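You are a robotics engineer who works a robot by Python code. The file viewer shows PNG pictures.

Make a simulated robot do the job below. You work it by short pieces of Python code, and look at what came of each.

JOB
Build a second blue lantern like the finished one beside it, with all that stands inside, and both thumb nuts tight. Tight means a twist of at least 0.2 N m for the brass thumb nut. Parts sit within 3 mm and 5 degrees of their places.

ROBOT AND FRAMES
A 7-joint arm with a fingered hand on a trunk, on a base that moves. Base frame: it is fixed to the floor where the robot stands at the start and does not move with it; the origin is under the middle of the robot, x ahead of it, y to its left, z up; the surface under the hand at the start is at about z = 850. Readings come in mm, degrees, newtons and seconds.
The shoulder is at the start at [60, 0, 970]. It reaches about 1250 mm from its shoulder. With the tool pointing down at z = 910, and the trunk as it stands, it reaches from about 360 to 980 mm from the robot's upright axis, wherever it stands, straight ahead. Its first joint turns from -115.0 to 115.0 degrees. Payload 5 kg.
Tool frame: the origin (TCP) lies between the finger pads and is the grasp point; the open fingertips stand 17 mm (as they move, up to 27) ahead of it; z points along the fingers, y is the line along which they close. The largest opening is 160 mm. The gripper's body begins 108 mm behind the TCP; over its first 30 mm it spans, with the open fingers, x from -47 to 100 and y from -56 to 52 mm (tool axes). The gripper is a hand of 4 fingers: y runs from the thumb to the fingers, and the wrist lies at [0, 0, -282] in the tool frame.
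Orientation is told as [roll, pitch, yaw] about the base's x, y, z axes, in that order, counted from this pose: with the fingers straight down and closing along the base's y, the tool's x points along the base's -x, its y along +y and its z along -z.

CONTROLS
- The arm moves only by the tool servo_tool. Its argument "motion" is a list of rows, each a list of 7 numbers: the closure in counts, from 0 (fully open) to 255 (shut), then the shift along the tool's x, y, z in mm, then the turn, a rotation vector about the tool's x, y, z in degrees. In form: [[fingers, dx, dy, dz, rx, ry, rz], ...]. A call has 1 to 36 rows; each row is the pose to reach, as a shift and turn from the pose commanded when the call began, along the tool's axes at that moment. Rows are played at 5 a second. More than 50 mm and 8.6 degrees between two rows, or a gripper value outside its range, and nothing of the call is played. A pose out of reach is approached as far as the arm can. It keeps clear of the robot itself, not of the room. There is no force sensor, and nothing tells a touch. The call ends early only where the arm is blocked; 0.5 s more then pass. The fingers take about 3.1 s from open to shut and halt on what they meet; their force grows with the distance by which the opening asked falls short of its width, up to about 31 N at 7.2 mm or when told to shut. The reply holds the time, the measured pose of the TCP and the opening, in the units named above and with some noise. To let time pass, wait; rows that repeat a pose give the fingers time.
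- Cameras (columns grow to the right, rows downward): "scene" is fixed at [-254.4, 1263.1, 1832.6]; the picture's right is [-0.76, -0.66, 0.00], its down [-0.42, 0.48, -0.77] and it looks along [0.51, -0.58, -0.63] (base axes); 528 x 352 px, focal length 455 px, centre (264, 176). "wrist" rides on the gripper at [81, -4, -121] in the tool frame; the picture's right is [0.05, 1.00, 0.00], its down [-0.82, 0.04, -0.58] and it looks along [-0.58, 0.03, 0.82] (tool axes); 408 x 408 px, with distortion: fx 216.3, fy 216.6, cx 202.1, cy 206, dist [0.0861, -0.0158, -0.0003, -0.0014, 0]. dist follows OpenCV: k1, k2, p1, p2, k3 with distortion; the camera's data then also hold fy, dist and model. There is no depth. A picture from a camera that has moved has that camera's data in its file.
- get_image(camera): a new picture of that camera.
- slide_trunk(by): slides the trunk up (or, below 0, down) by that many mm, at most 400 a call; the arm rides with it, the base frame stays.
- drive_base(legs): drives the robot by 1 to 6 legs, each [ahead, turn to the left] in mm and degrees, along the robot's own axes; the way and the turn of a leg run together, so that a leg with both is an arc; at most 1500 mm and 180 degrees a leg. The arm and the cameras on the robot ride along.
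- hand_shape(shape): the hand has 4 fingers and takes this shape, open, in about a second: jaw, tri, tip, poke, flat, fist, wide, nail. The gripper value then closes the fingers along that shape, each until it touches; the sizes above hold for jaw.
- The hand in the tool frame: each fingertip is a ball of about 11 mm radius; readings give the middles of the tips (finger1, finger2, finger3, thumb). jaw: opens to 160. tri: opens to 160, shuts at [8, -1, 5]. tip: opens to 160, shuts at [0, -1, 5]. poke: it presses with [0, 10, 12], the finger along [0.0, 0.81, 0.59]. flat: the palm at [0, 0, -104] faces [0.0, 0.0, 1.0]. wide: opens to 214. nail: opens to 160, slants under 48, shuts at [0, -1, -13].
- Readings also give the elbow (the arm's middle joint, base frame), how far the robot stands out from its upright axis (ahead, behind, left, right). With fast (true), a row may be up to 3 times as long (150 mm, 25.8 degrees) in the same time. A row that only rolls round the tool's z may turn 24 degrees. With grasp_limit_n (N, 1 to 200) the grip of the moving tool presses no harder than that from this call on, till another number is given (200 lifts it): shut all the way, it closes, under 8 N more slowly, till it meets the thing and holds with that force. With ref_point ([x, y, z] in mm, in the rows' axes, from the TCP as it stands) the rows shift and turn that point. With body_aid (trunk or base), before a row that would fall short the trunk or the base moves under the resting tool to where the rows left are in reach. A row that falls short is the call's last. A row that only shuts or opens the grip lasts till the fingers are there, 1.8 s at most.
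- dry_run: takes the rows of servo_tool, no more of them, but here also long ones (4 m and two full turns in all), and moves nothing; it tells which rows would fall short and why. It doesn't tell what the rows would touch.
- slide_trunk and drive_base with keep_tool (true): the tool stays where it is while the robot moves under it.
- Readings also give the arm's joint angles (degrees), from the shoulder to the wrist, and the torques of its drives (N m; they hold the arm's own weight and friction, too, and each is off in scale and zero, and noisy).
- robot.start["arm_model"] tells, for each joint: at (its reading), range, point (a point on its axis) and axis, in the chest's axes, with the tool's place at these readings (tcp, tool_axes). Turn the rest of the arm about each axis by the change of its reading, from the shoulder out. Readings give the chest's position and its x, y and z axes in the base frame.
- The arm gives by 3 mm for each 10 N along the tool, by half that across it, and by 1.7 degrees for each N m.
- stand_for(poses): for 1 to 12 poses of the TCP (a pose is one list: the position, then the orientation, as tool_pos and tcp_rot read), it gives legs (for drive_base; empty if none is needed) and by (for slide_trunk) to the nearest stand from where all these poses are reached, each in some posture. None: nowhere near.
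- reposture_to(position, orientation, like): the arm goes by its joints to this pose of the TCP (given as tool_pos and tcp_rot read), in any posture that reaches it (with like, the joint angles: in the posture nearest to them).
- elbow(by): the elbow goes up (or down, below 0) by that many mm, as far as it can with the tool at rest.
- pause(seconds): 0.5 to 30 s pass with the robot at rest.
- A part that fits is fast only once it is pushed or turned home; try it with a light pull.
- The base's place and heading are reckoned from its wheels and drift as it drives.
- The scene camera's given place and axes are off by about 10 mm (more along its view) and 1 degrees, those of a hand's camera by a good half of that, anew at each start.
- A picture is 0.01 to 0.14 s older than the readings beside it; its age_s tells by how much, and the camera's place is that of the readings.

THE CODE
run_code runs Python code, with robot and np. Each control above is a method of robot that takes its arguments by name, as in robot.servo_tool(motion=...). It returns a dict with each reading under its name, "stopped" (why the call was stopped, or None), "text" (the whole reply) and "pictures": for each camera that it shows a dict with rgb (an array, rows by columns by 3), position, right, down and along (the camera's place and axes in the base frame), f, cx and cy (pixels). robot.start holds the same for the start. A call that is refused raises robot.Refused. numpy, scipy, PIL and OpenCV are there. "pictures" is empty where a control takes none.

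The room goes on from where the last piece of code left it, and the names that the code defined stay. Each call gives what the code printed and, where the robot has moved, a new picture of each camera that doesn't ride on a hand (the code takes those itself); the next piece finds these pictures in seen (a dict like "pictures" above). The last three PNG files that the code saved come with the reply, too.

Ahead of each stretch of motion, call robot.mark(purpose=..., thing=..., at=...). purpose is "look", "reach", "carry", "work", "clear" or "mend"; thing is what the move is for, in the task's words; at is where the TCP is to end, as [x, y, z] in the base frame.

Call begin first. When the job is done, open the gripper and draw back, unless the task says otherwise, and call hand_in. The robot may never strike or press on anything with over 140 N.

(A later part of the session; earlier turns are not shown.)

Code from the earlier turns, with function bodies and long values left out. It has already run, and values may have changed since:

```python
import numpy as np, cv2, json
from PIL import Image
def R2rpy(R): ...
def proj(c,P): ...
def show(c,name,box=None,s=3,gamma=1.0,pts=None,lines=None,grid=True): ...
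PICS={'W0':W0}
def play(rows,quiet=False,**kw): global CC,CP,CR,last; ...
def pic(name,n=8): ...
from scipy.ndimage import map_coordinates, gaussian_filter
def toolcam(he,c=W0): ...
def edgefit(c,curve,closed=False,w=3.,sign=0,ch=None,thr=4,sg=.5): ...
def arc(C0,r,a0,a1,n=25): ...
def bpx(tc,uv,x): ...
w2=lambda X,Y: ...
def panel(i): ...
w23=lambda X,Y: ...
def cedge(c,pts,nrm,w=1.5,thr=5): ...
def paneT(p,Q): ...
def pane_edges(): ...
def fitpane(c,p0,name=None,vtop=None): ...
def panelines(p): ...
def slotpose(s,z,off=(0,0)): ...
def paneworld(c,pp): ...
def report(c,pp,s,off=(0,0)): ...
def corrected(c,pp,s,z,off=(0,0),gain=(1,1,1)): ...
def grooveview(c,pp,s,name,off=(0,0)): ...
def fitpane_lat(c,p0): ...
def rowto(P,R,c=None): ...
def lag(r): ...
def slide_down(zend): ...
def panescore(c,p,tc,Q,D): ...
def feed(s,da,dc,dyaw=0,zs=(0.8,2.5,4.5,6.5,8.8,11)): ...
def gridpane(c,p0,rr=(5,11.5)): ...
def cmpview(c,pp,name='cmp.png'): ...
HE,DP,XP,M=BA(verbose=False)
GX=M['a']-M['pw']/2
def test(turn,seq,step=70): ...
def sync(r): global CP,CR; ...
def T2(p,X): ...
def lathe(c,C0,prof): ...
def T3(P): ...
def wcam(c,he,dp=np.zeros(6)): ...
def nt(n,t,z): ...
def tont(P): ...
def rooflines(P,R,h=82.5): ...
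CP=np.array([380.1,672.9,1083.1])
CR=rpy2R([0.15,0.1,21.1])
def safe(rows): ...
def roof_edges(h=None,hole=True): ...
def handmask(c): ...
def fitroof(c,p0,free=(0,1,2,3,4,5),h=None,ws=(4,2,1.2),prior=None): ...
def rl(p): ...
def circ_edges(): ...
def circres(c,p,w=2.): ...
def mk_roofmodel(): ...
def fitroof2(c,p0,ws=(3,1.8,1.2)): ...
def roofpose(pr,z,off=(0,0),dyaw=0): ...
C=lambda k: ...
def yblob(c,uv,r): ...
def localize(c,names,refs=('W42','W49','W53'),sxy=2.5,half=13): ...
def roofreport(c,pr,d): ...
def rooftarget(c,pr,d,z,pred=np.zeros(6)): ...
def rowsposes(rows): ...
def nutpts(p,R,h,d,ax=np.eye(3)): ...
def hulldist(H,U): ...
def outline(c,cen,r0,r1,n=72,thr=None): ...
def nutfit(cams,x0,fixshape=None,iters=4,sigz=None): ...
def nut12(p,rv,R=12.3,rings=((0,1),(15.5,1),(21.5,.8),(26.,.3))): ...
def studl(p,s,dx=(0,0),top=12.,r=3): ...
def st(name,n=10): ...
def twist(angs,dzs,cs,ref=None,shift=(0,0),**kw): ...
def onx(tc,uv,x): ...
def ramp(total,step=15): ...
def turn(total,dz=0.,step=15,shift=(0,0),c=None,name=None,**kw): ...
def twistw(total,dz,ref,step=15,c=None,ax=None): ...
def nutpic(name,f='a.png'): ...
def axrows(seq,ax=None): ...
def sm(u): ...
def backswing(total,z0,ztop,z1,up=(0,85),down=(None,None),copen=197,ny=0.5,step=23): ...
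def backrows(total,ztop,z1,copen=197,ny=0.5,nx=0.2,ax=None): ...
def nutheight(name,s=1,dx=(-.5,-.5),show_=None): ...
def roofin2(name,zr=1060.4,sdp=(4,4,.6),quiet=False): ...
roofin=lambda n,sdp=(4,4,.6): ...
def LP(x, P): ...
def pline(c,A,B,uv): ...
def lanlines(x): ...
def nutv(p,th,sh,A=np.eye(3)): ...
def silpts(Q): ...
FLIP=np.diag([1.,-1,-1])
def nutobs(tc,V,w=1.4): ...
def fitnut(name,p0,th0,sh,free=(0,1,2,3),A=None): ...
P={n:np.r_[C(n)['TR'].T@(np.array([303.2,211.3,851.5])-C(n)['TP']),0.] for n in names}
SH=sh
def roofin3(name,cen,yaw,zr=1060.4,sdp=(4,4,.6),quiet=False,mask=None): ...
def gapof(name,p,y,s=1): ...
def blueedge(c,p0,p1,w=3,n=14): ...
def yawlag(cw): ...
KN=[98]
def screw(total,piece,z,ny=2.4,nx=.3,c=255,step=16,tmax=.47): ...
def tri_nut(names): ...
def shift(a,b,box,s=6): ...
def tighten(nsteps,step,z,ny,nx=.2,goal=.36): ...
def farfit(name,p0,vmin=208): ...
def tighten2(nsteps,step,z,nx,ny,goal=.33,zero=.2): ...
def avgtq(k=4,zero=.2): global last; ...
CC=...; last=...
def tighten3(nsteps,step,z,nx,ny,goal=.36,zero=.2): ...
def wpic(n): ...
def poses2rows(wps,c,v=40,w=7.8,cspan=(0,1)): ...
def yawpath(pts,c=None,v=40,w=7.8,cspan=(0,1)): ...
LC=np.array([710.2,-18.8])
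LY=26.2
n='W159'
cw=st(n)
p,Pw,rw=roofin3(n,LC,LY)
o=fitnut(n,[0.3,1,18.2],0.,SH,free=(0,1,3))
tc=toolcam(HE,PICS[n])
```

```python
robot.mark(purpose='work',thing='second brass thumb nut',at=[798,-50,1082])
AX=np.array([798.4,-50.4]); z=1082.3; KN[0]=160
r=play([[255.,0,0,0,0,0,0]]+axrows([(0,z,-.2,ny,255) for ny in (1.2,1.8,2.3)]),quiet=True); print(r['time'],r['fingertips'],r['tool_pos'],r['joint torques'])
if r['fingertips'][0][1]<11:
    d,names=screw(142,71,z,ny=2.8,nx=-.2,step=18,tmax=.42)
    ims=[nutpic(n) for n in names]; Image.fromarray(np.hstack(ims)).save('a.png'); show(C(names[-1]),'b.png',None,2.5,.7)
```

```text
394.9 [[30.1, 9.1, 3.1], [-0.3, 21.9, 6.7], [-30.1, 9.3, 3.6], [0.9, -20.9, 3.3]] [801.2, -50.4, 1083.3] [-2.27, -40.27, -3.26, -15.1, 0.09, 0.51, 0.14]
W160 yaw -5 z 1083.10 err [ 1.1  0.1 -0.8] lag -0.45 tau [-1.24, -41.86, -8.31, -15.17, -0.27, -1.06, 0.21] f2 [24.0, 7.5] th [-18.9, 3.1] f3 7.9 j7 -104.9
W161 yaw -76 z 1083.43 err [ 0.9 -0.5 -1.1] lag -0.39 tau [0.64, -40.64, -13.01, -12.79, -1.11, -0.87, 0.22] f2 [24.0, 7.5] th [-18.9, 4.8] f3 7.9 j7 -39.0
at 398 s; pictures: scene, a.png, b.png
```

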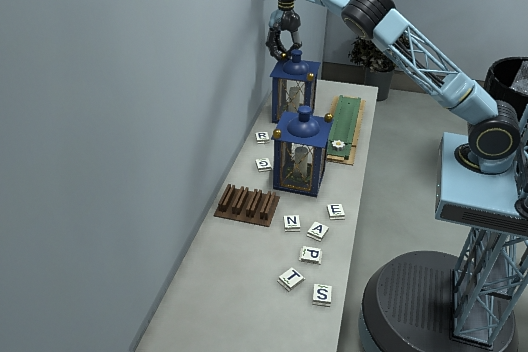

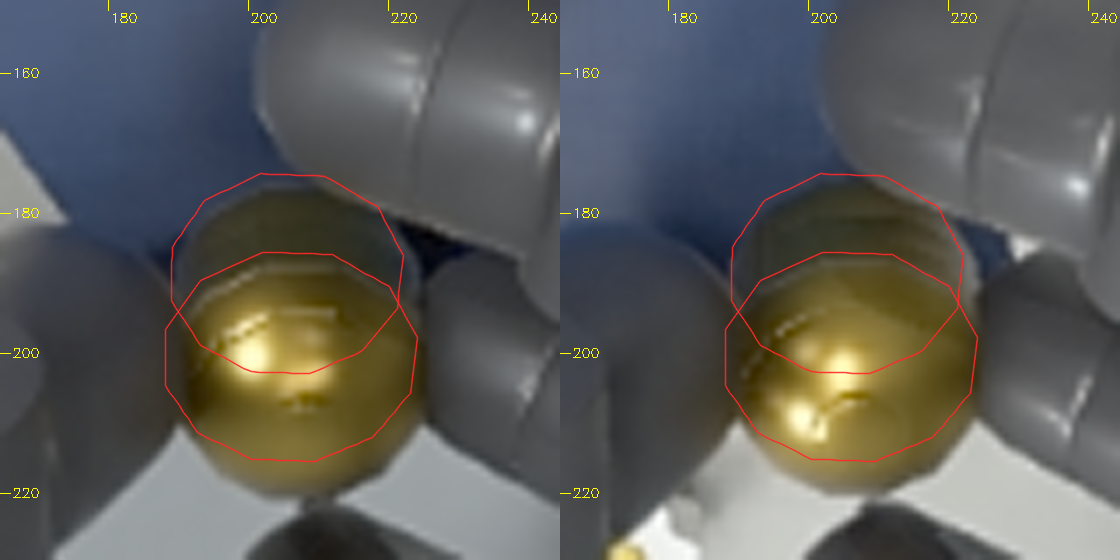

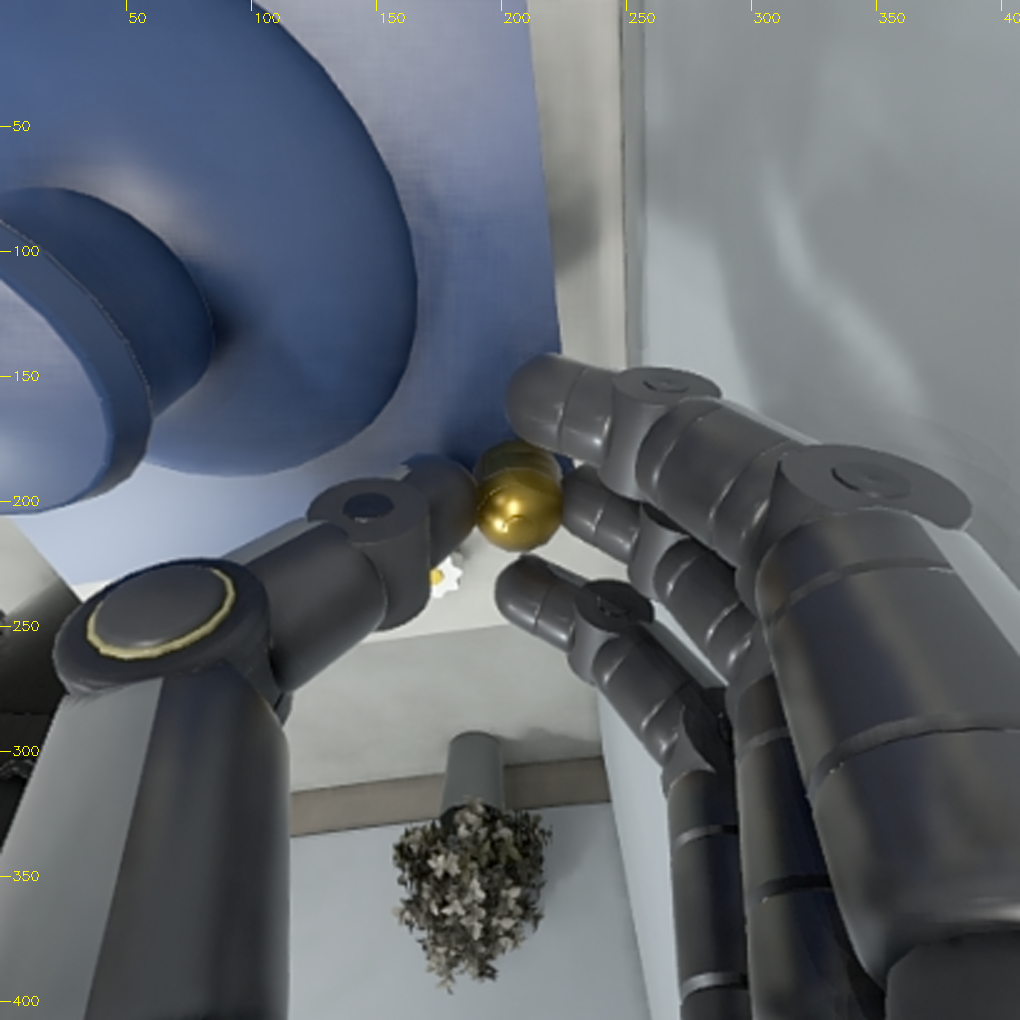

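```python
c=C('W161'); ns=np.arange(760,800,1.); prof=[]
for n_ in ns:
    q=proj(c,np.array([nt(n_,t,852) for t in np.linspace(-290,-180,30)])); prof.append(map_coordinates(c['rgb'].mean(2),[q[:,1],q[:,0]],order=1,mode='nearest').mean())
cp=tont(c['position']); print('slope %.2f'%((775-cp[0])/(cp[2]-852)),dict(zip(ns.astype(int).tolist(),np.round(prof).astype(int).tolist())))
print('stud n',tont(np.array([797.4,-49.8,0])))
show(c,'a.png',(225,0,300,160),6,.7)
```

```text
slope 0.20 {760: 154, 761: 155, 762: 156, 763: 156, 764: 156, 765: 156, 766: 155, 767: 154, 768: 152, 769: 148, 770: 137, 771: 123, 772: 115, 773: 107, 774: 104, 775: 105, 776: 105, 777: 105, 778: 104, 779: 101, 780: 95, 781: 95, 782: 107, 783: 116, 784: 119, 785: 121, 786: 123, 787: 122, 788: 120, 789: 119, 790: 117, 791: 116, 792: 116, 793: 116, 794: 117, 795: 118, 796: 118, 797: 118, 798: 118, 799: 119}
stud n [ 696.89 -391.2     0.  ]
at 398 s; pictures: a.png
```

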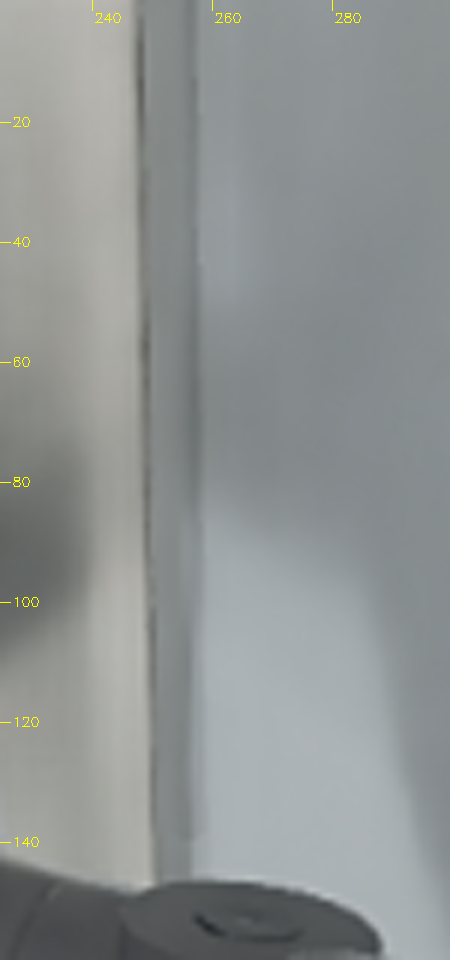

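```python
AX=np.array([797.5,-49.8]); OFF=6*np.array([np.cos(np.radians(206)),np.sin(np.radians(206))])
def backfar(total,z1,ztop=1130,copen=203,ny=1.6,nx=0.):
    z0=CP[2]; rows=[[float(copen-2),0,0,0,0,0,0]]
    for t,u,o in ((2,.15,0),(9,.55,0),(17,1.,1)): rows+=axrows([(-t,z0+(ztop-z0)*u,nx,ny,copen-2)],AX+OFF*o)
    mid=total-17-21; n=int(np.ceil(mid/23.0))
    for i in range(n): rows+=axrows([(-(17+mid*(i+1)/n),ztop,nx,ny,copen-2)],AX+OFF)
    for t,u,o in ((13,.3,.2),(5,.62,0),(1,.87,0),(0,.98,0),(0,1.,0)): rows+=axrows([(-(total-t),ztop+(z1-ztop)*u,nx,ny,copen-2)],AX+OFF*o)
    return rows
def looknut(z=None):
    n='W%d'%KN[0]; KN[0]+=1; pic(n,8); cw=C(n); zz=cw['TP'][2]-(1060.5+GAP[0]) if z is None else z
    y=min((fitnut(n,[0.,1.5,zz],t,SH,free=(0,1,3)) for t in (-8.,0.,8.)),key=lambda o:o[2])[0]; P[n]=y
    print(n,'open: z %.2f'%cw['TP'][2],'err',np.round(CR.T@(cw['TP']-CP),1),'nut',np.round(y,1),'world',np.round((cw['TP']+cw['TR']@y[:3])[:2],1),'j7',last['joint angles'][6],'tau',last['joint torques']); return n,y
GAP=[4.8]
rows=backfar(142,1083.0)
if safe(rows):
    r=play(rows,quiet=True); n,y=looknut(); REFN=n
    tc=toolcam(HE,PICS[n]); show(tc,'a.png',(150,140,260,250),9,0.6,lines=[np.r_[v,v[:1]] for v in nutv(y[:3],y[3],SH,FLIP)[:2]])
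```

```text
14 every row is in reach
W162 open: z 1081.69 err [-0.   0.2  1.3] nut [ -0.7   0.8  16.4 -22.9] world [798.3 -49.4] j7 -169.1 tau [-2.75, -43.42, -4.29, -16.0, -0.01, 0.25, 0.17]
at 402 s; pictures: scene, a.png
```

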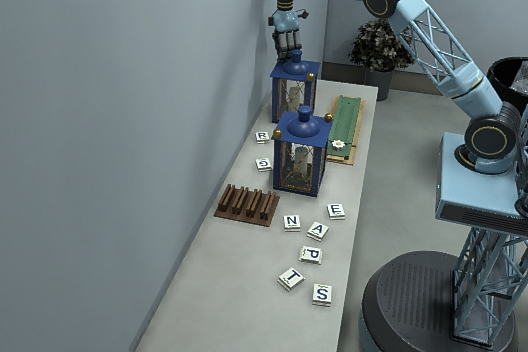

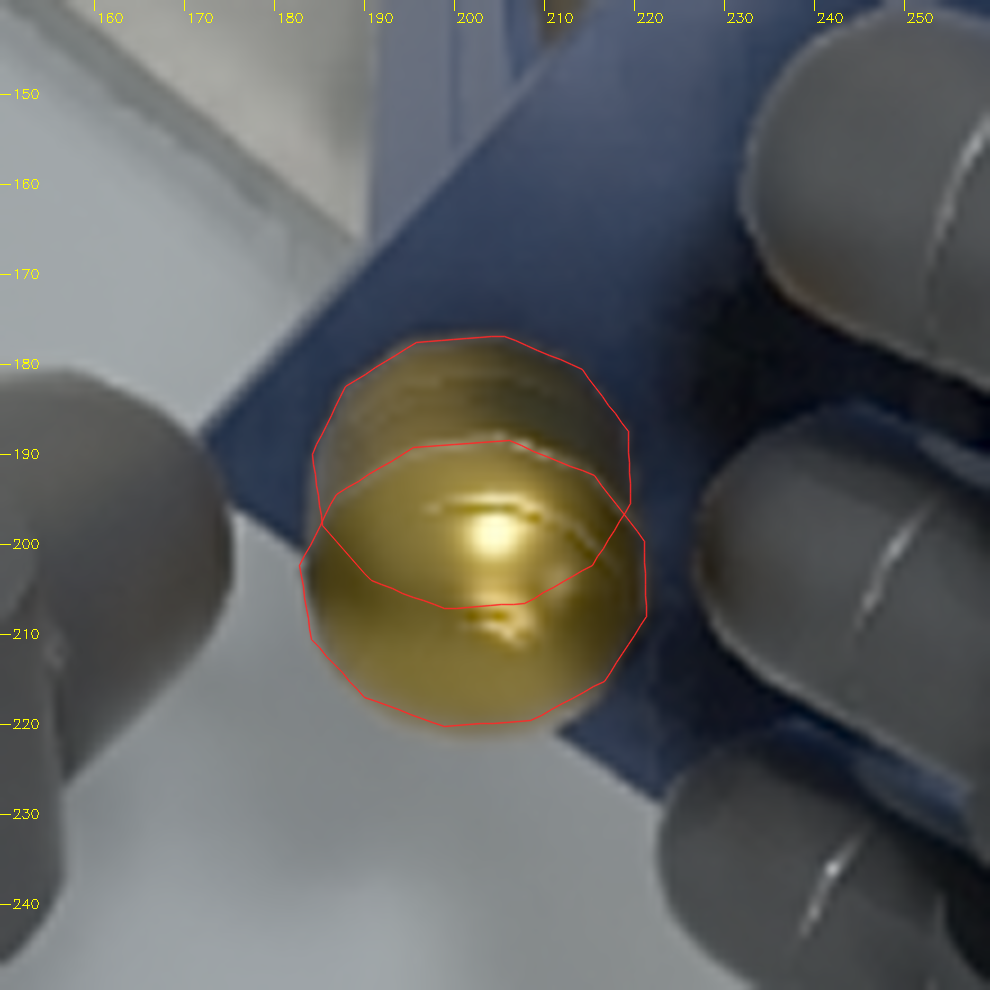

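```python
AX=np.array([797.7,-49.6]); TURN=[142.]
def strokefar(total=150,zc=1083.9,zs=1083.4,piece=None,tmax=.40):
    rows=[[255.,0,0,0,0,0,0]] if abs(CP[2]-zc)<.3 else axrows([(0,zc,0,1.4,CC)])+axrows([(0,zc,0,1.4,255)])
    rows+=axrows([(0,zc,0,ny,255) for ny in (1.8,2.3,2.8)])
    if piece is None:
        rows+=axrows([(t,zs,0,3.3,255) for t in ramp(total,20)])
        t=robot.dry_run(motion=rows)['text'].split('\n')[0]
        if not t.startswith('every row'): print('DRY',t); return False
        r=play(rows,quiet=True); n='W%d'%KN[0]; KN[0]+=1; pic(n,6); cw=C(n); e=CR.T@(cw['TP']-CP); tips=r['fingertips']; TURN[0]+=total
        print(n,'turned',TURN[0],'z %.2f'%cw['TP'][2],'err',np.round(e,1),'lag %.2f'%yawlag(cw),'tau',r['joint torques'],'f2',tips[1][1:],'th',tips[3][1:],'f3',tips[2][1])
        return not(r['stopped'] or r['joint torques'][6]>tmax or yawlag(cw)>.3 or np.linalg.norm(e[:2])>2.6 or tips[1][1]>26 or cw['TP'][2]<1080.7)
    r=play(rows,quiet=True); d,names=screw(total,piece,zs,ny=3.3,nx=0.,step=19,tmax=tmax); TURN[0]+=d
    return d>total-.1
def progress(a,b):
    s1=shift(a,b,(192,184,214,214)); s2=shift(a,b,(176,168,190,184)); s3=shift(a,b,(196,142,214,160)); s4=shift(a,b,(213,222,221,230))
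    print('   nut',s1,'roof edges',s2,s3,s4)
for i in range(2):
    if not strokefar(150,1084.2,1082.3): print('HALT'); break
    rows=backfar(150,1084.0)
    if not safe(rows): break
    r=play(rows,quiet=True); GAP[0]-=.42; n,y=looknut(); 
    if abs(y[0])>2.2 or abs(y[1]-1)>2.5: print('OFF'); break
ims=[]
for m in (REFN,n): show(toolcam(HE,PICS[m]),'a.png',(160,145,235,235),8,0.6); ims.append(np.array(Image.open('a.png')))
Image.fromarray(np.hstack(ims)).save('a.png')
```

```text
Traceback (most recent call last):
  File "code178", line 19, in <module>
    if not strokefar(150,1084.2,1082.3): print('HALT'); break
           ~~~~~~~~~^^^^^^^^^^^^^^^^^^^
  File "code178", line 10, in strokefar
    r=play(rows,quiet=True); n='W%d'%KN[0]; KN[0]+=1; pic(n,6); cw=C(n); e=CR.T@(cw['TP']-CP); tips=r['fingertips']; TURN[0]+=total
  File "code5", line 33, in play
    r=robot.servo_tool(motion=rows,**kw); last=r
Refused: row 6 steps farther than a row can; nothing moved
at 402 s; pictures: scene
```

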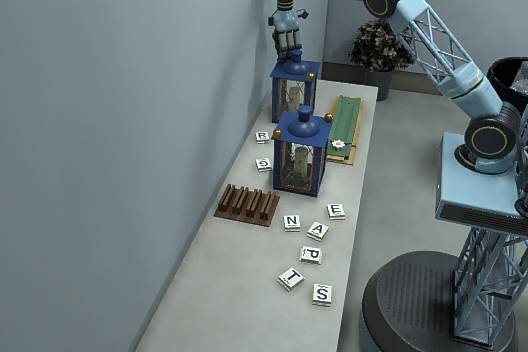

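```python
import inspect
def strokefar(total=150,zc=1083.9,zs=1083.4,piece=None,tmax=.40):
    rows=[[255.,0,0,0,0,0,0]] if abs(CP[2]-zc)<.3 else axrows([(0,zc,0,1.4,CC)])+axrows([(0,zc,0,1.4,255)])
    rows+=axrows([(0,zc,0,ny,255) for ny in (1.8,2.3,2.8)])
    if piece is None:
        n=int(np.ceil((total-8-8)/20.))
        rows+=axrows([(t,zs,0,3.3,255) for t in [8]+[8+(total-16)*(i+1)/n for i in range(n)]+[total]])
        t=robot.dry_run(motion=rows)['text'].split('\n')[0]
        if not t.startswith('every row'): print('DRY',t); return False
        r=play(rows,quiet=True); n='W%d'%KN[0]; KN[0]+=1; pic(n,6); cw=C(n); e=CR.T@(cw['TP']-CP); tips=r['fingertips']; TURN[0]+=total
        print(n,'turned',TURN[0],'z %.2f'%cw['TP'][2],'err',np.round(e,1),'lag %.2f'%yawlag(cw),'tau',r['joint torques'],'f2',tips[1][1:],'th',tips[3][1:],'f3',tips[2][1])
        return not(r['stopped'] or r['joint torques'][6]>tmax or yawlag(cw)>.3 or np.linalg.norm(e[:2])>2.6 or tips[1][1]>26 or cw['TP'][2]<1080.7)
    rows+=axrows([(0,zs,0,3.3,255)])
    r=play(rows,quiet=True); d,names=screw(total,piece,zs,ny=3.3,nx=0.,step=19,tmax=tmax); TURN[0]+=d
    return d>total-.1
robot.mark(purpose='work',thing='second brass thumb nut',at=[797.7,-49.6,1082.0])
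ok=strokefar(150,1084.0,1082.4); print(ok)
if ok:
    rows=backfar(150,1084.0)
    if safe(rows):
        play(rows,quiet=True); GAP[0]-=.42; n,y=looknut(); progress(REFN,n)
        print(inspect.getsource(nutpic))
```

```text
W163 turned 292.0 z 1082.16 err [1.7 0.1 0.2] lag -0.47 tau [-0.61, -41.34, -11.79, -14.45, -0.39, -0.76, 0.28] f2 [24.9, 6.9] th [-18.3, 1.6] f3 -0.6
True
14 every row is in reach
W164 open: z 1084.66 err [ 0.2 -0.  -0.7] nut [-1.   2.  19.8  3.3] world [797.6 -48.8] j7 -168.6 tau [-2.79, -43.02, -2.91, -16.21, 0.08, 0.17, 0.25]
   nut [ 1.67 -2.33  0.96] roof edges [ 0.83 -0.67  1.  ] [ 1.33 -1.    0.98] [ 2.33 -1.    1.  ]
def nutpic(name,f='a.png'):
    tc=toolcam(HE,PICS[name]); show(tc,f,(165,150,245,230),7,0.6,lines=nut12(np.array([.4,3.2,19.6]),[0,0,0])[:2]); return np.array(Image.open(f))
at 410 s; pictures: scene
```

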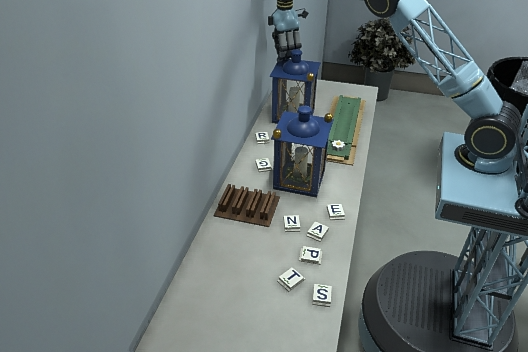

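```python
def pair(names,box=(160,130,250,245),s=6,f='a.png'):
    x0,y0,x1,y1=box
    ims=[cv2.resize(PICS[n]['rgb'][y0:y1,x0:x1].astype(np.float32),None,fx=s,fy=s,interpolation=cv2.INTER_CUBIC) for n in names]
    im=np.hstack(ims); im=(np.clip(im/255,0,1)**.7*255).astype(np.uint8); Image.fromarray(im).save(f)
pair([REFN,'W164'])
for n in (REFN,'W164'): print(n,C(n)['TP'],R2rpy(C(n)['TR']),P.get(n))
```

```text
W162 [ 798.79  -50.32 1081.69] [ 0.11 -0.01 65.65] [ -0.67   0.78  16.39 -22.94]
W164 [ 799.07  -50.46 1084.66] [ 0.04  0.02 65.79] [-0.95  2.03 19.78  3.26]
at 410 s; pictures: a.png
```

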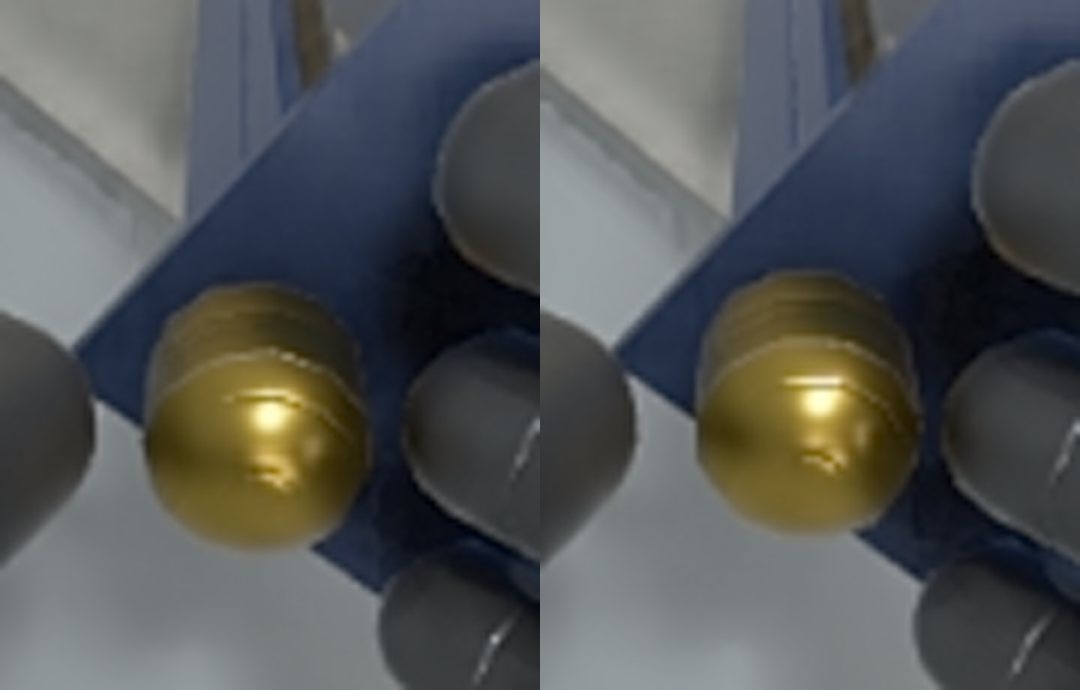

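```python
REFN='W164'
def cycle(zc,zs,z1=1084.0):
    ok=strokefar(150,zc,zs)
    if not ok: print('NOT OK'); return False
    rows=backfar(150,z1)
    if not safe(rows): return False
    play(rows,quiet=True); GAP[0]-=.42; n,y=looknut(); progress(REFN,n); print('   nut underside z %.2f'%(C(n)['TP'][2]-y[2])); return True
for zc,zs in ((1084.0,1082.8),(1084.0,1083.2)):
    if not cycle(zc,zs): break
pair([REFN,'W%d'%(KN[0]-1)])
```

```text
W165 turned 442.0 z 1082.64 err [ 1.1 -0.6  0.2] lag -0.29 tau [-2.95, -43.68, -11.77, -15.54, 0.44, -0.61, 0.16] f2 [24.8, 7.6] th [-17.0, 2.2] f3 -0.7
14 every row is in reach
W166 open: z 1083.43 err [0.4 0.5 0.6] nut [-0.3  0.7 19.   4.7] world [798.1 -49.8] j7 -169.2 tau [-2.57, -42.11, -3.95, -16.0, 0.2, 0.14, 0.22]
   nut [-2.   -0.5   0.95] roof edges [-1.17 -1.17  1.  ] [-1.5  -0.83  0.99] [-2.83 -1.    1.  ]
   nut underside z 1064.46
W167 turned 592.0 z 1082.93 err [1.8 0.3 0.3] lag -0.05 tau [-0.08, -40.75, -11.21, -12.61, -0.52, 0.1, 0.15] f2 [24.8, 6.9] th [-18.4, 2.7] f3 0.0
14 every row is in reach
W168 open: z 1083.60 err [ 1.2 -0.4  0.4] nut [-1.8  1.3 19.6  0.1] world [798.5 -49.4] j7 -169.6 tau [-2.42, -42.51, -4.49, -15.9, 0.17, 0.1, 0.25]
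   nut [-1.17  1.17  0.97] roof edges [-0.33  1.    1.  ] [-0.83  1.67  0.99] [-3.17  0.17  1.  ]
   nut underside z 1064.04
at 427 s; pictures: scene, a.png
```

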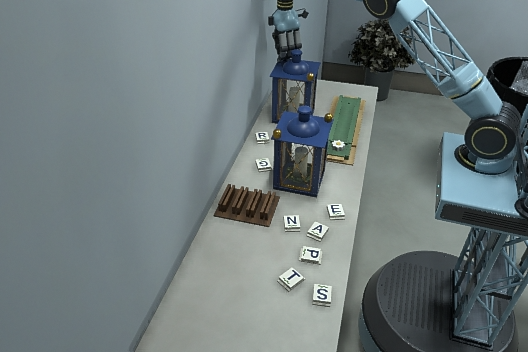

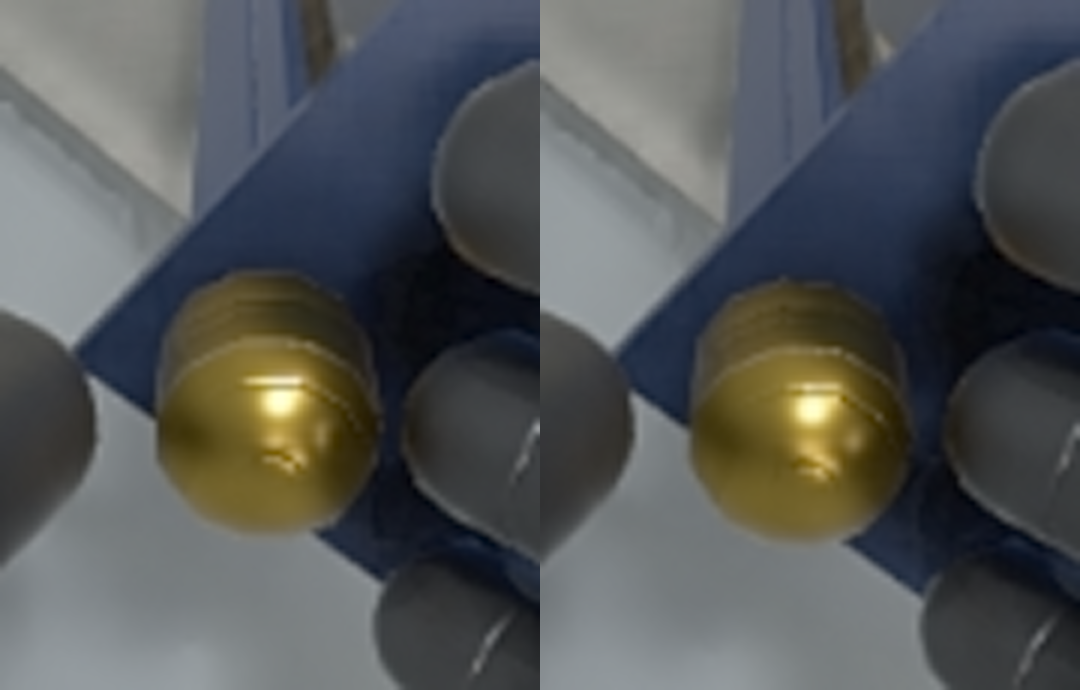

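```python
def progress(a,b):
    s1=shift(a,b,(190,176,220,216),8); s2=shift(a,b,(176,168,190,184),8); s3=shift(a,b,(196,142,214,160),8); s4=shift(a,b,(213,222,221,230),8)
    n1=np.array([.727,.686]); n2=np.array([-.625,.78])
    v=np.linalg.solve(np.array([n1,n2]),[(s2[:2]@n1+s3[:2]@n1)/2,s4[:2]@n2])
    print('   nut',s1,'roof',np.round(v,2),'descent since ref %.2f mm'%(-(s1[1]-v[1])/.78))
progress(REFN,'W166'); progress(REFN,'W168')
def cycle(zc,zs,z1=1084.0):
    ok=strokefar(150,zc,zs)
    if not ok: print('NOT OK'); return False
    rows=backfar(150,z1)
    if not safe(rows): return False
    play(rows,quiet=True); GAP[0]-=.42; n,y=looknut(); progress(REFN,n); return True
for i in range(3):
    if not cycle(1083.9,1083.3,1083.9): break
pair([REFN,'W%d'%(KN[0]-1)])
```

```text
nut [-2.   -0.5   0.97] roof [-1.99 -0.28] descent since ref 0.28 mm
   nut [-1.25  1.25  0.98] roof [-1.05  1.89] descent since ref 0.81 mm
W169 turned 742.0 z 1082.86 err [ 3.2 -1.1  0.4] lag -0.16 tau [-0.07, -41.21, -12.43, -13.67, -0.45, -1.21, 0.24] f2 [24.7, 7.1] th [-17.3, 3.0] f3 0.2
NOT OK
at 431 s; pictures: scene, a.png
```

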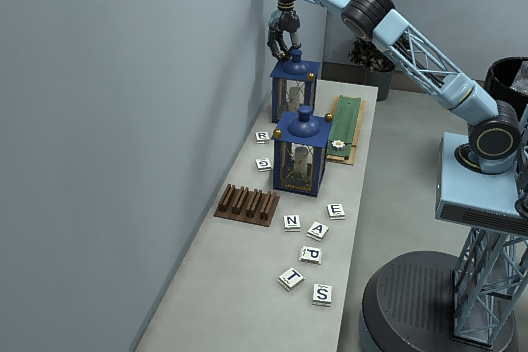

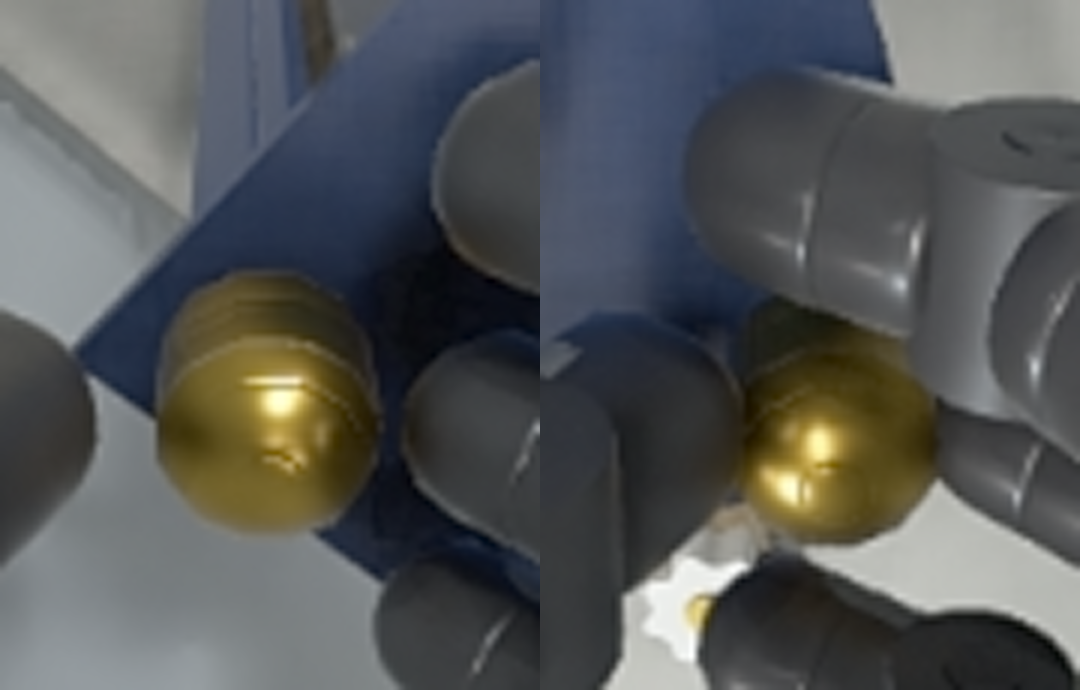

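```python
for n,g in (('W163',4.4),('W165',4.0),('W167',3.55),('W169',3.1)):
    cw=C(n); zz=cw['TP'][2]-(1060.5+g)
    o=min((fitnut(n,[0.,3.,zz],t,SH,free=(0,1,3)) for t in (-8.,0.,8.)),key=lambda o:o[2]); y=o[0]
    print(n,np.round(y,1),'res %.2f'%o[2],'TP',np.round(cw['TP'],1),'rot',np.round(R2rpy(cw['TR']),2),'world',np.round((cw['TP']+cw['TR']@y[:3])[:2],1))
for n in ('W162','W164','W166','W168'):
    cw=C(n); print(n,np.round(P[n],1),'TP',np.round(cw['TP'],1),'rot',np.round(R2rpy(cw['TR']),2),'world',np.round((cw['TP']+cw['TR']@P[n][:3])[:2],1))
print(CP,R2rpy(CR))
pair(['W163','W165','W167','W169'],(170,150,240,240),5)
```

```text
W163 [ 1.2  3.6 17.3  1. ] res 0.42 TP [ 794.3  -48.2 1082.2] rot [ -0.17  -0.06 -84.47] world [797.7 -46.7]
W165 [ 1.2  3.5 18.1  1.4] res 0.34 TP [ 793.7  -48.9 1082.6] rot [ -0.1    0.04 -84.29] world [797.  -47.3]
W167 [-1.7  5.  18.9 -0.9] res 0.32 TP [ 794.5  -48.2 1082.9] rot [  0.3    0.14 -84.05] world [799.7 -49.3]
W169 [ 0.1  4.5 19.3 -3.1] res 0.35 TP [ 793.   -46.9 1082.9] rot [  0.1   -0.01 -84.16] world [797.5 -46.3]
W162 [ -0.7   0.8  16.4 -22.9] TP [ 798.8  -50.3 1081.7] rot [ 0.11 -0.01 65.65] world [798.3 -49.4]
W164 [-1.   2.  19.8  3.3] TP [ 799.1  -50.5 1084.7] rot [ 0.04  0.02 65.79] world [797.6 -48.8]
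W166 [-0.3  0.7 19.   4.7] TP [ 798.5  -50.4 1083.4] rot [ 0.07 -0.27 65.9 ] world [798.1 -49.8]
W168 [-1.8  1.3 19.6  0.1] TP [ 799.   -51.5 1083.6] rot [ 0.12  0.12 66.07] world [798.5 -49.4]
[ 794.42  -49.94 1083.3 ] [ -0.   0. -84.]
at 431 s; pictures: a.png
```

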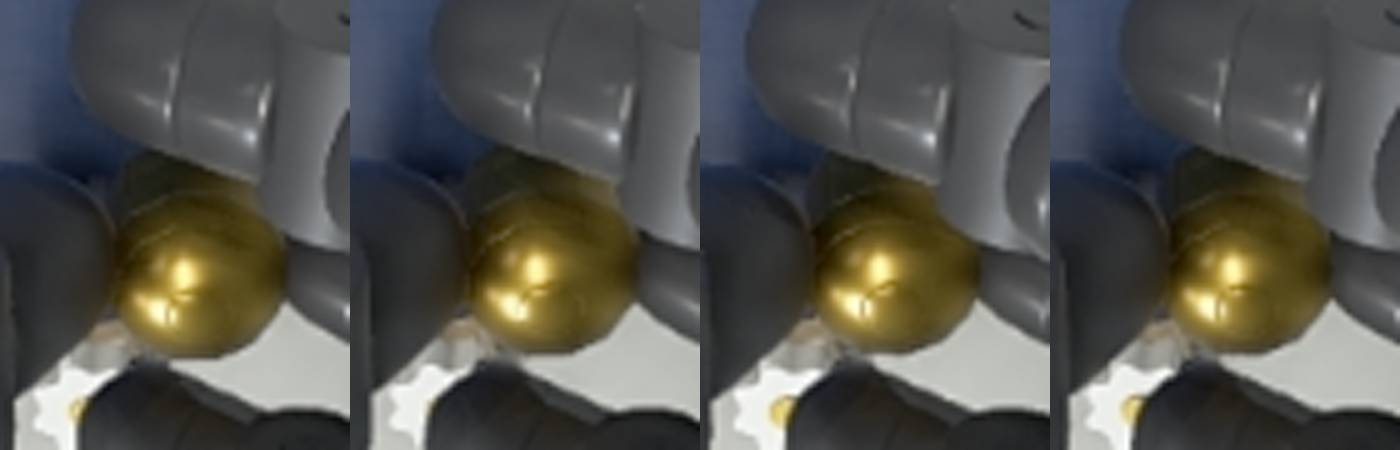

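```python
AX=np.array([797.9,-48.7])
src=inspect.getsource(strokefar).replace("np.linalg.norm(e[:2])>2.6","np.linalg.norm(e[:2])>3.6"); exec(src)
rows=backfar(150,1083.9)
if safe(rows):
    play(rows,quiet=True); GAP[0]-=.42; n,y=looknut(); progress(REFN,n)
    for i in range(2):
        if not cycle(1083.9,1083.3,1083.9): break
pair([REFN,'W%d'%(KN[0]-1)]); print(TURN,GAP)
```

```text
14 every row is in reach
W170 open: z 1083.69 err [-0.2  0.3  0.2] nut [ 1.6 -0.1 20.1  2.8] world [798.5 -50.5] j7 -169.4 tau [-1.99, -42.46, -4.31, -16.35, 0.04, 0.32, 0.16]
   nut [-3.12 -3.88  0.98] roof [-3.26 -2.71] descent since ref 1.50 mm
W171 turned 892.0 z 1083.75 err [ 0.1 -0.3 -0.4] lag -0.14 tau [-3.13, -42.23, -10.16, -13.57, 0.15, -0.04, 0.18] f2 [24.7, 7.1] th [-15.7, 2.0] f3 -3.5
14 every row is in reach
W172 open: z 1084.17 err [ 0.9  0.2 -0.3] nut [-0.   1.  21.   6.5] world [797.9 -49.7] j7 -170.0 tau [-1.89, -42.69, -4.62, -16.87, 0.03, 0.12, 0.17]
   nut [-1.38 -2.25  0.97] roof [-1.31 -1.05] descent since ref 1.54 mm
W173 turned 1042.0 z 1083.63 err [ 1.  -1.2 -0.3] lag -0.13 tau [-0.9, -41.83, -10.24, -13.18, -0.02, -0.09, 0.13] f2 [25.9, 7.0] th [-17.7, 2.9] f3 -1.3
14 every row is in reach
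W174 open: z 1084.01 err [ 0.4 -0.2 -0.1] nut [ 1.   0.3 21.2  6.4] world [798.8 -50.7] j7 -169.3 tau [-2.7, -41.85, -4.68, -16.48, 0.15, 0.35, 0.21]
   nut [-2.38 -3.88  0.97] roof [-2.28 -2.25] descent since ref 2.09 mm
[1042.0] [2.2800000000000002]
at 451 s; pictures: scene, a.png
```

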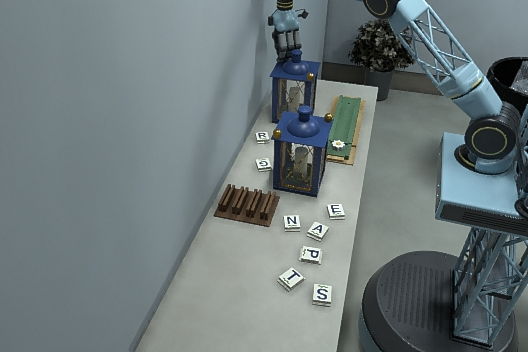

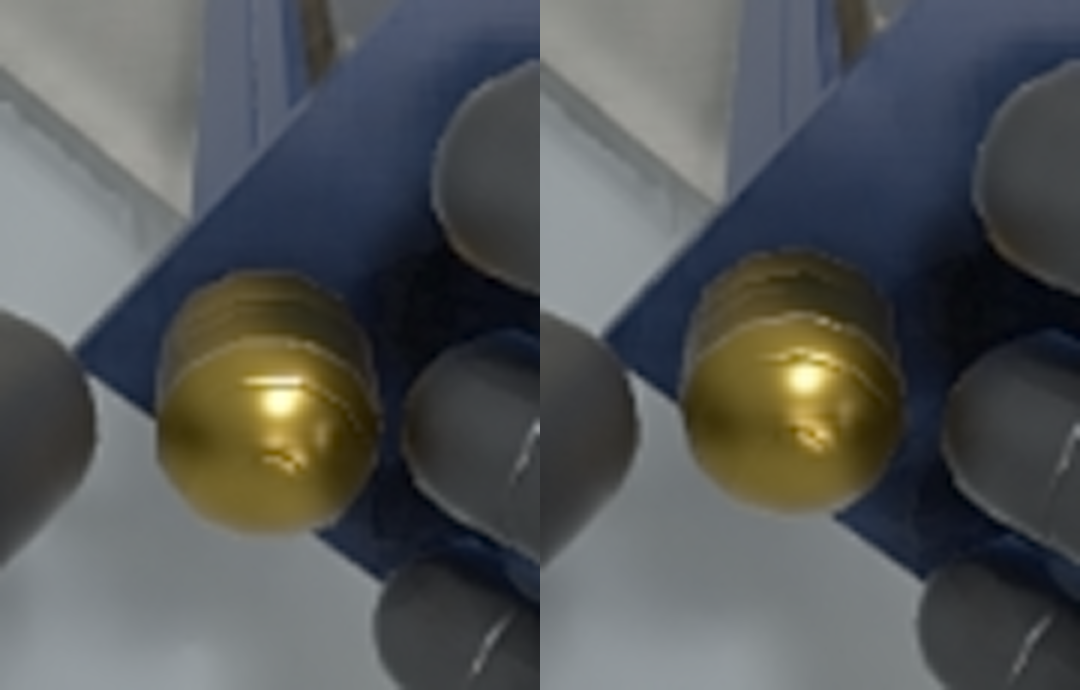

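```python
AX=np.array([798.1,-49.3])
src=src.replace("tips[1][1]>26 ","tips[1][1]>26.8 "); exec(src)
for zc,zs,z1 in ((1083.9,1083.1,1083.2),(1083.2,1082.7,1082.9)):
    if not cycle(zc,zs,z1): break
pair([REFN,'W%d'%(KN[0]-1)]); print(TURN,GAP)
```

```text
W175 turned 1192.0 z 1083.50 err [ 1.5 -1.3 -0.4] lag -0.20 tau [-0.44, -40.02, -10.69, -11.12, -0.59, 0.17, 0.18] f2 [24.5, 7.4] th [-17.0, 2.1] f3 -4.3
14 every row is in reach
W176 open: z 1082.30 err [-0.4  0.4  0.9] nut [ 1.2  1.7 19.9 11.5] world [797.4 -49.8] j7 -169.0 tau [-2.72, -42.97, -3.24, -16.56, 0.01, 0.17, 0.18]
   nut [-0.25 -3.    0.97] roof [-0.61 -1.19] descent since ref 2.32 mm
W177 turned 1342.0 z 1083.13 err [ 1.6 -1.2 -0.4] lag -0.27 tau [-0.21, -39.89, -11.53, -12.37, -0.57, -0.44, 0.02] f2 [25.9, 8.4] th [-17.0, 2.8] f3 -0.6
14 every row is in reach
W178 open: z 1082.83 err [ 1.4 -1.3  0.1] nut [-1.   2.3 20.9 17.7] world [798.5 -49.8] j7 -169.3 tau [-2.0, -42.69, -3.6, -16.17, 0.11, 0.1, 0.29]
   nut [ 0.25 -1.    0.97] roof [0.36 0.87] descent since ref 2.40 mm
[1342.0] [1.4400000000000004]
at 467 s; pictures: scene, a.png
```

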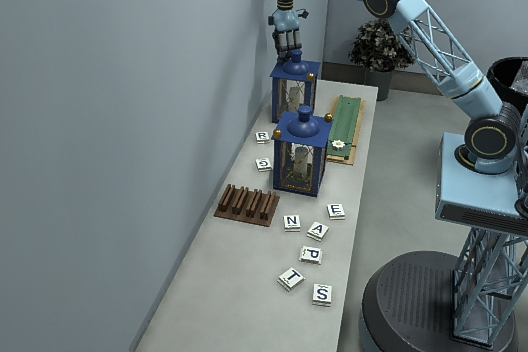

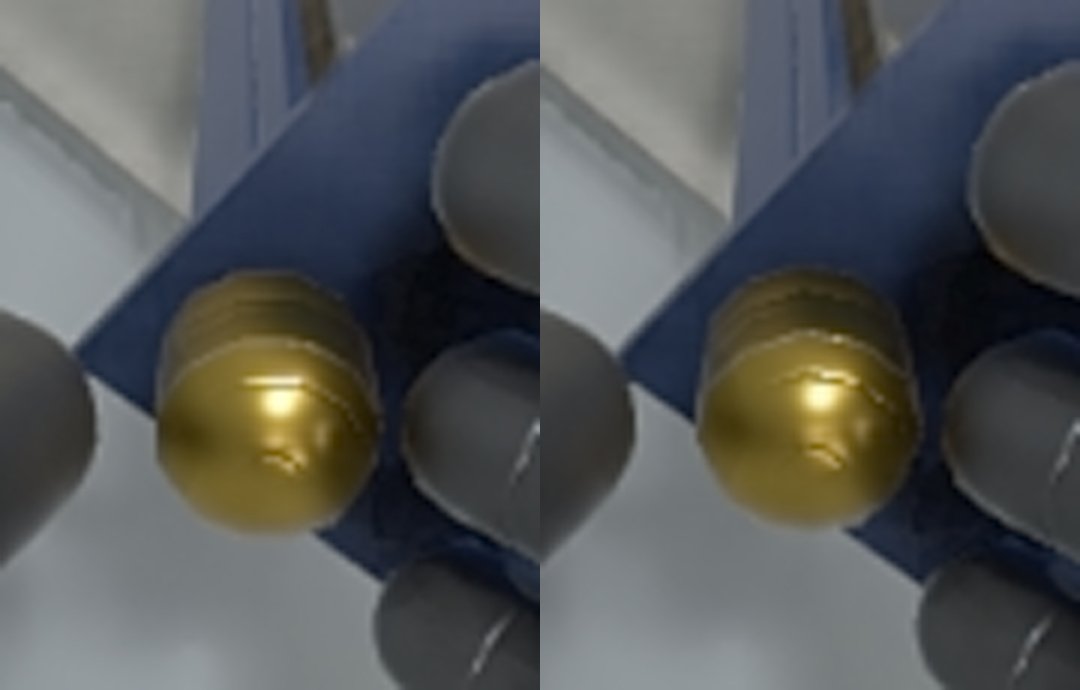

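```python
s2=inspect.getsource(screw).replace("np.linalg.norm(e[:2])>2.6","np.linalg.norm(e[:2])>3.4").replace("tips[1][1]>25.5","tips[1][1]>26.8"); exec(s2)
ok=strokefar(150,1082.9,1082.4,piece=50,tmax=.33); print(ok,TURN,R2rpy(CR))
pair(['W%d'%(KN[0]-k) for k in (3,2,1)],(170,150,240,240),5)
```

```text
W179 yaw 16 z 1082.47 err [ 0.5 -1.1 -0.1] lag 0.19 tau [-5.06, -41.66, -4.56, -15.26, 0.68, 0.63, -0.07] f2 [26.0, 6.9] th [-16.7, 2.8] f3 -4.5 j7 -124.1
W180 yaw -34 z 1082.83 err [ 0.3 -1.2 -0.4] lag -0.35 tau [-4.83, -40.54, -6.93, -15.03, 0.76, -0.62, 0.28] f2 [26.0, 6.9] th [-16.7, 2.8] f3 -4.5 j7 -77.3
W181 yaw -84 z 1082.20 err [ 1.2 -0.4  0.2] lag -0.27 tau [-2.38, -40.31, -10.45, -13.55, 0.51, -1.19, 0.24] f2 [26.0, 6.9] th [-16.7, 2.8] f3 -4.5 j7 -30.9
True [1492.0] [ -0.   0. -84.]
at 473 s; pictures: scene, a.png
```

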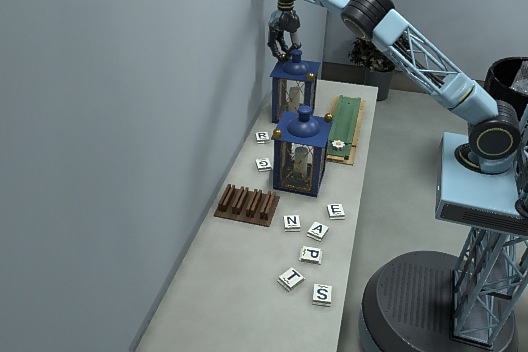

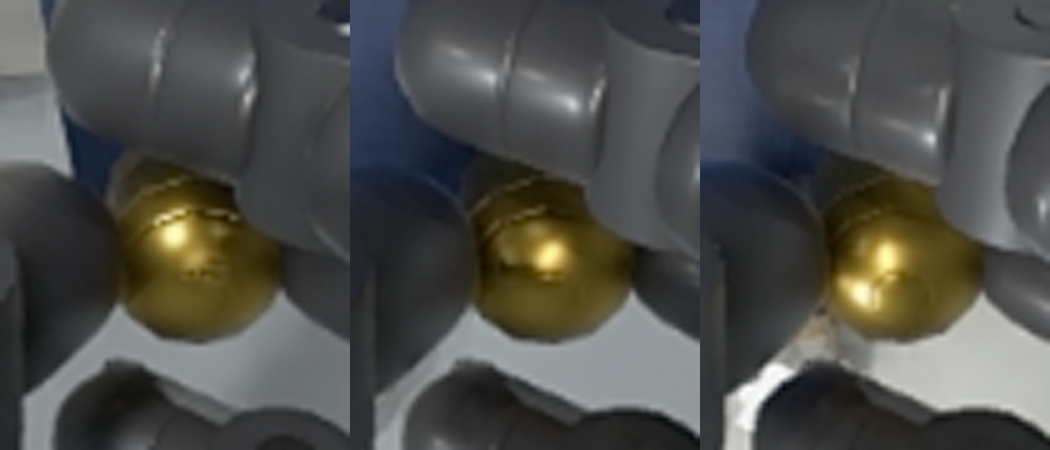

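```python
rows=backfar(150,1082.7)
if safe(rows):
    play(rows,quiet=True); GAP[0]-=.42; n,y=looknut(); progress(REFN,n); pair([REFN,n],f='b.png')
    ok=strokefar(150,1082.7,1082.3,piece=50,tmax=.33); print(ok,TURN,R2rpy(CR))
    pair(['W%d'%(KN[0]-k) for k in (3,2,1)],(170,150,240,240),5)
```

```text
14 every row is in reach
W182 open: z 1081.68 err [ 1.  -0.3  1. ] nut [-0.6  1.3 20.2 -6.9] world [798.4 -49.9] j7 -169.9 tau [-3.04, -42.12, -3.87, -15.62, 0.03, 0.12, 0.34]
   nut [-0.88 -1.    0.98] roof [-1.22  1.33] descent since ref 2.99 mm
W183 yaw 16 z 1081.37 err [ 0.4 -0.5  0.9] lag -0.27 tau [-3.81, -40.94, -5.42, -15.09, 0.34, 0.62, 0.19] f2 [25.1, 6.3] th [-17.1, 1.7] f3 -3.5 j7 -123.9
W184 yaw -34 z 1082.71 err [ 0.9 -0.9 -0.4] lag 0.08 tau [-1.75, -41.43, -8.02, -14.61, 0.38, -0.27, 0.26] f2 [25.1, 6.3] th [-17.3, 1.4] f3 -3.5 j7 -78.2
W185 yaw -84 z 1083.81 err [ 0.  -0.9 -1.5] lag -0.04 tau [-2.25, -38.41, -9.89, -12.42, 0.09, -0.04, 0.46] f2 [25.1, 6.3] th [-16.2, 1.9] f3 -4.8 j7 -31.6
HALT
True [1642.0] [ -0.   0. -84.]
at 483 s; pictures: scene, b.png, a.png
```

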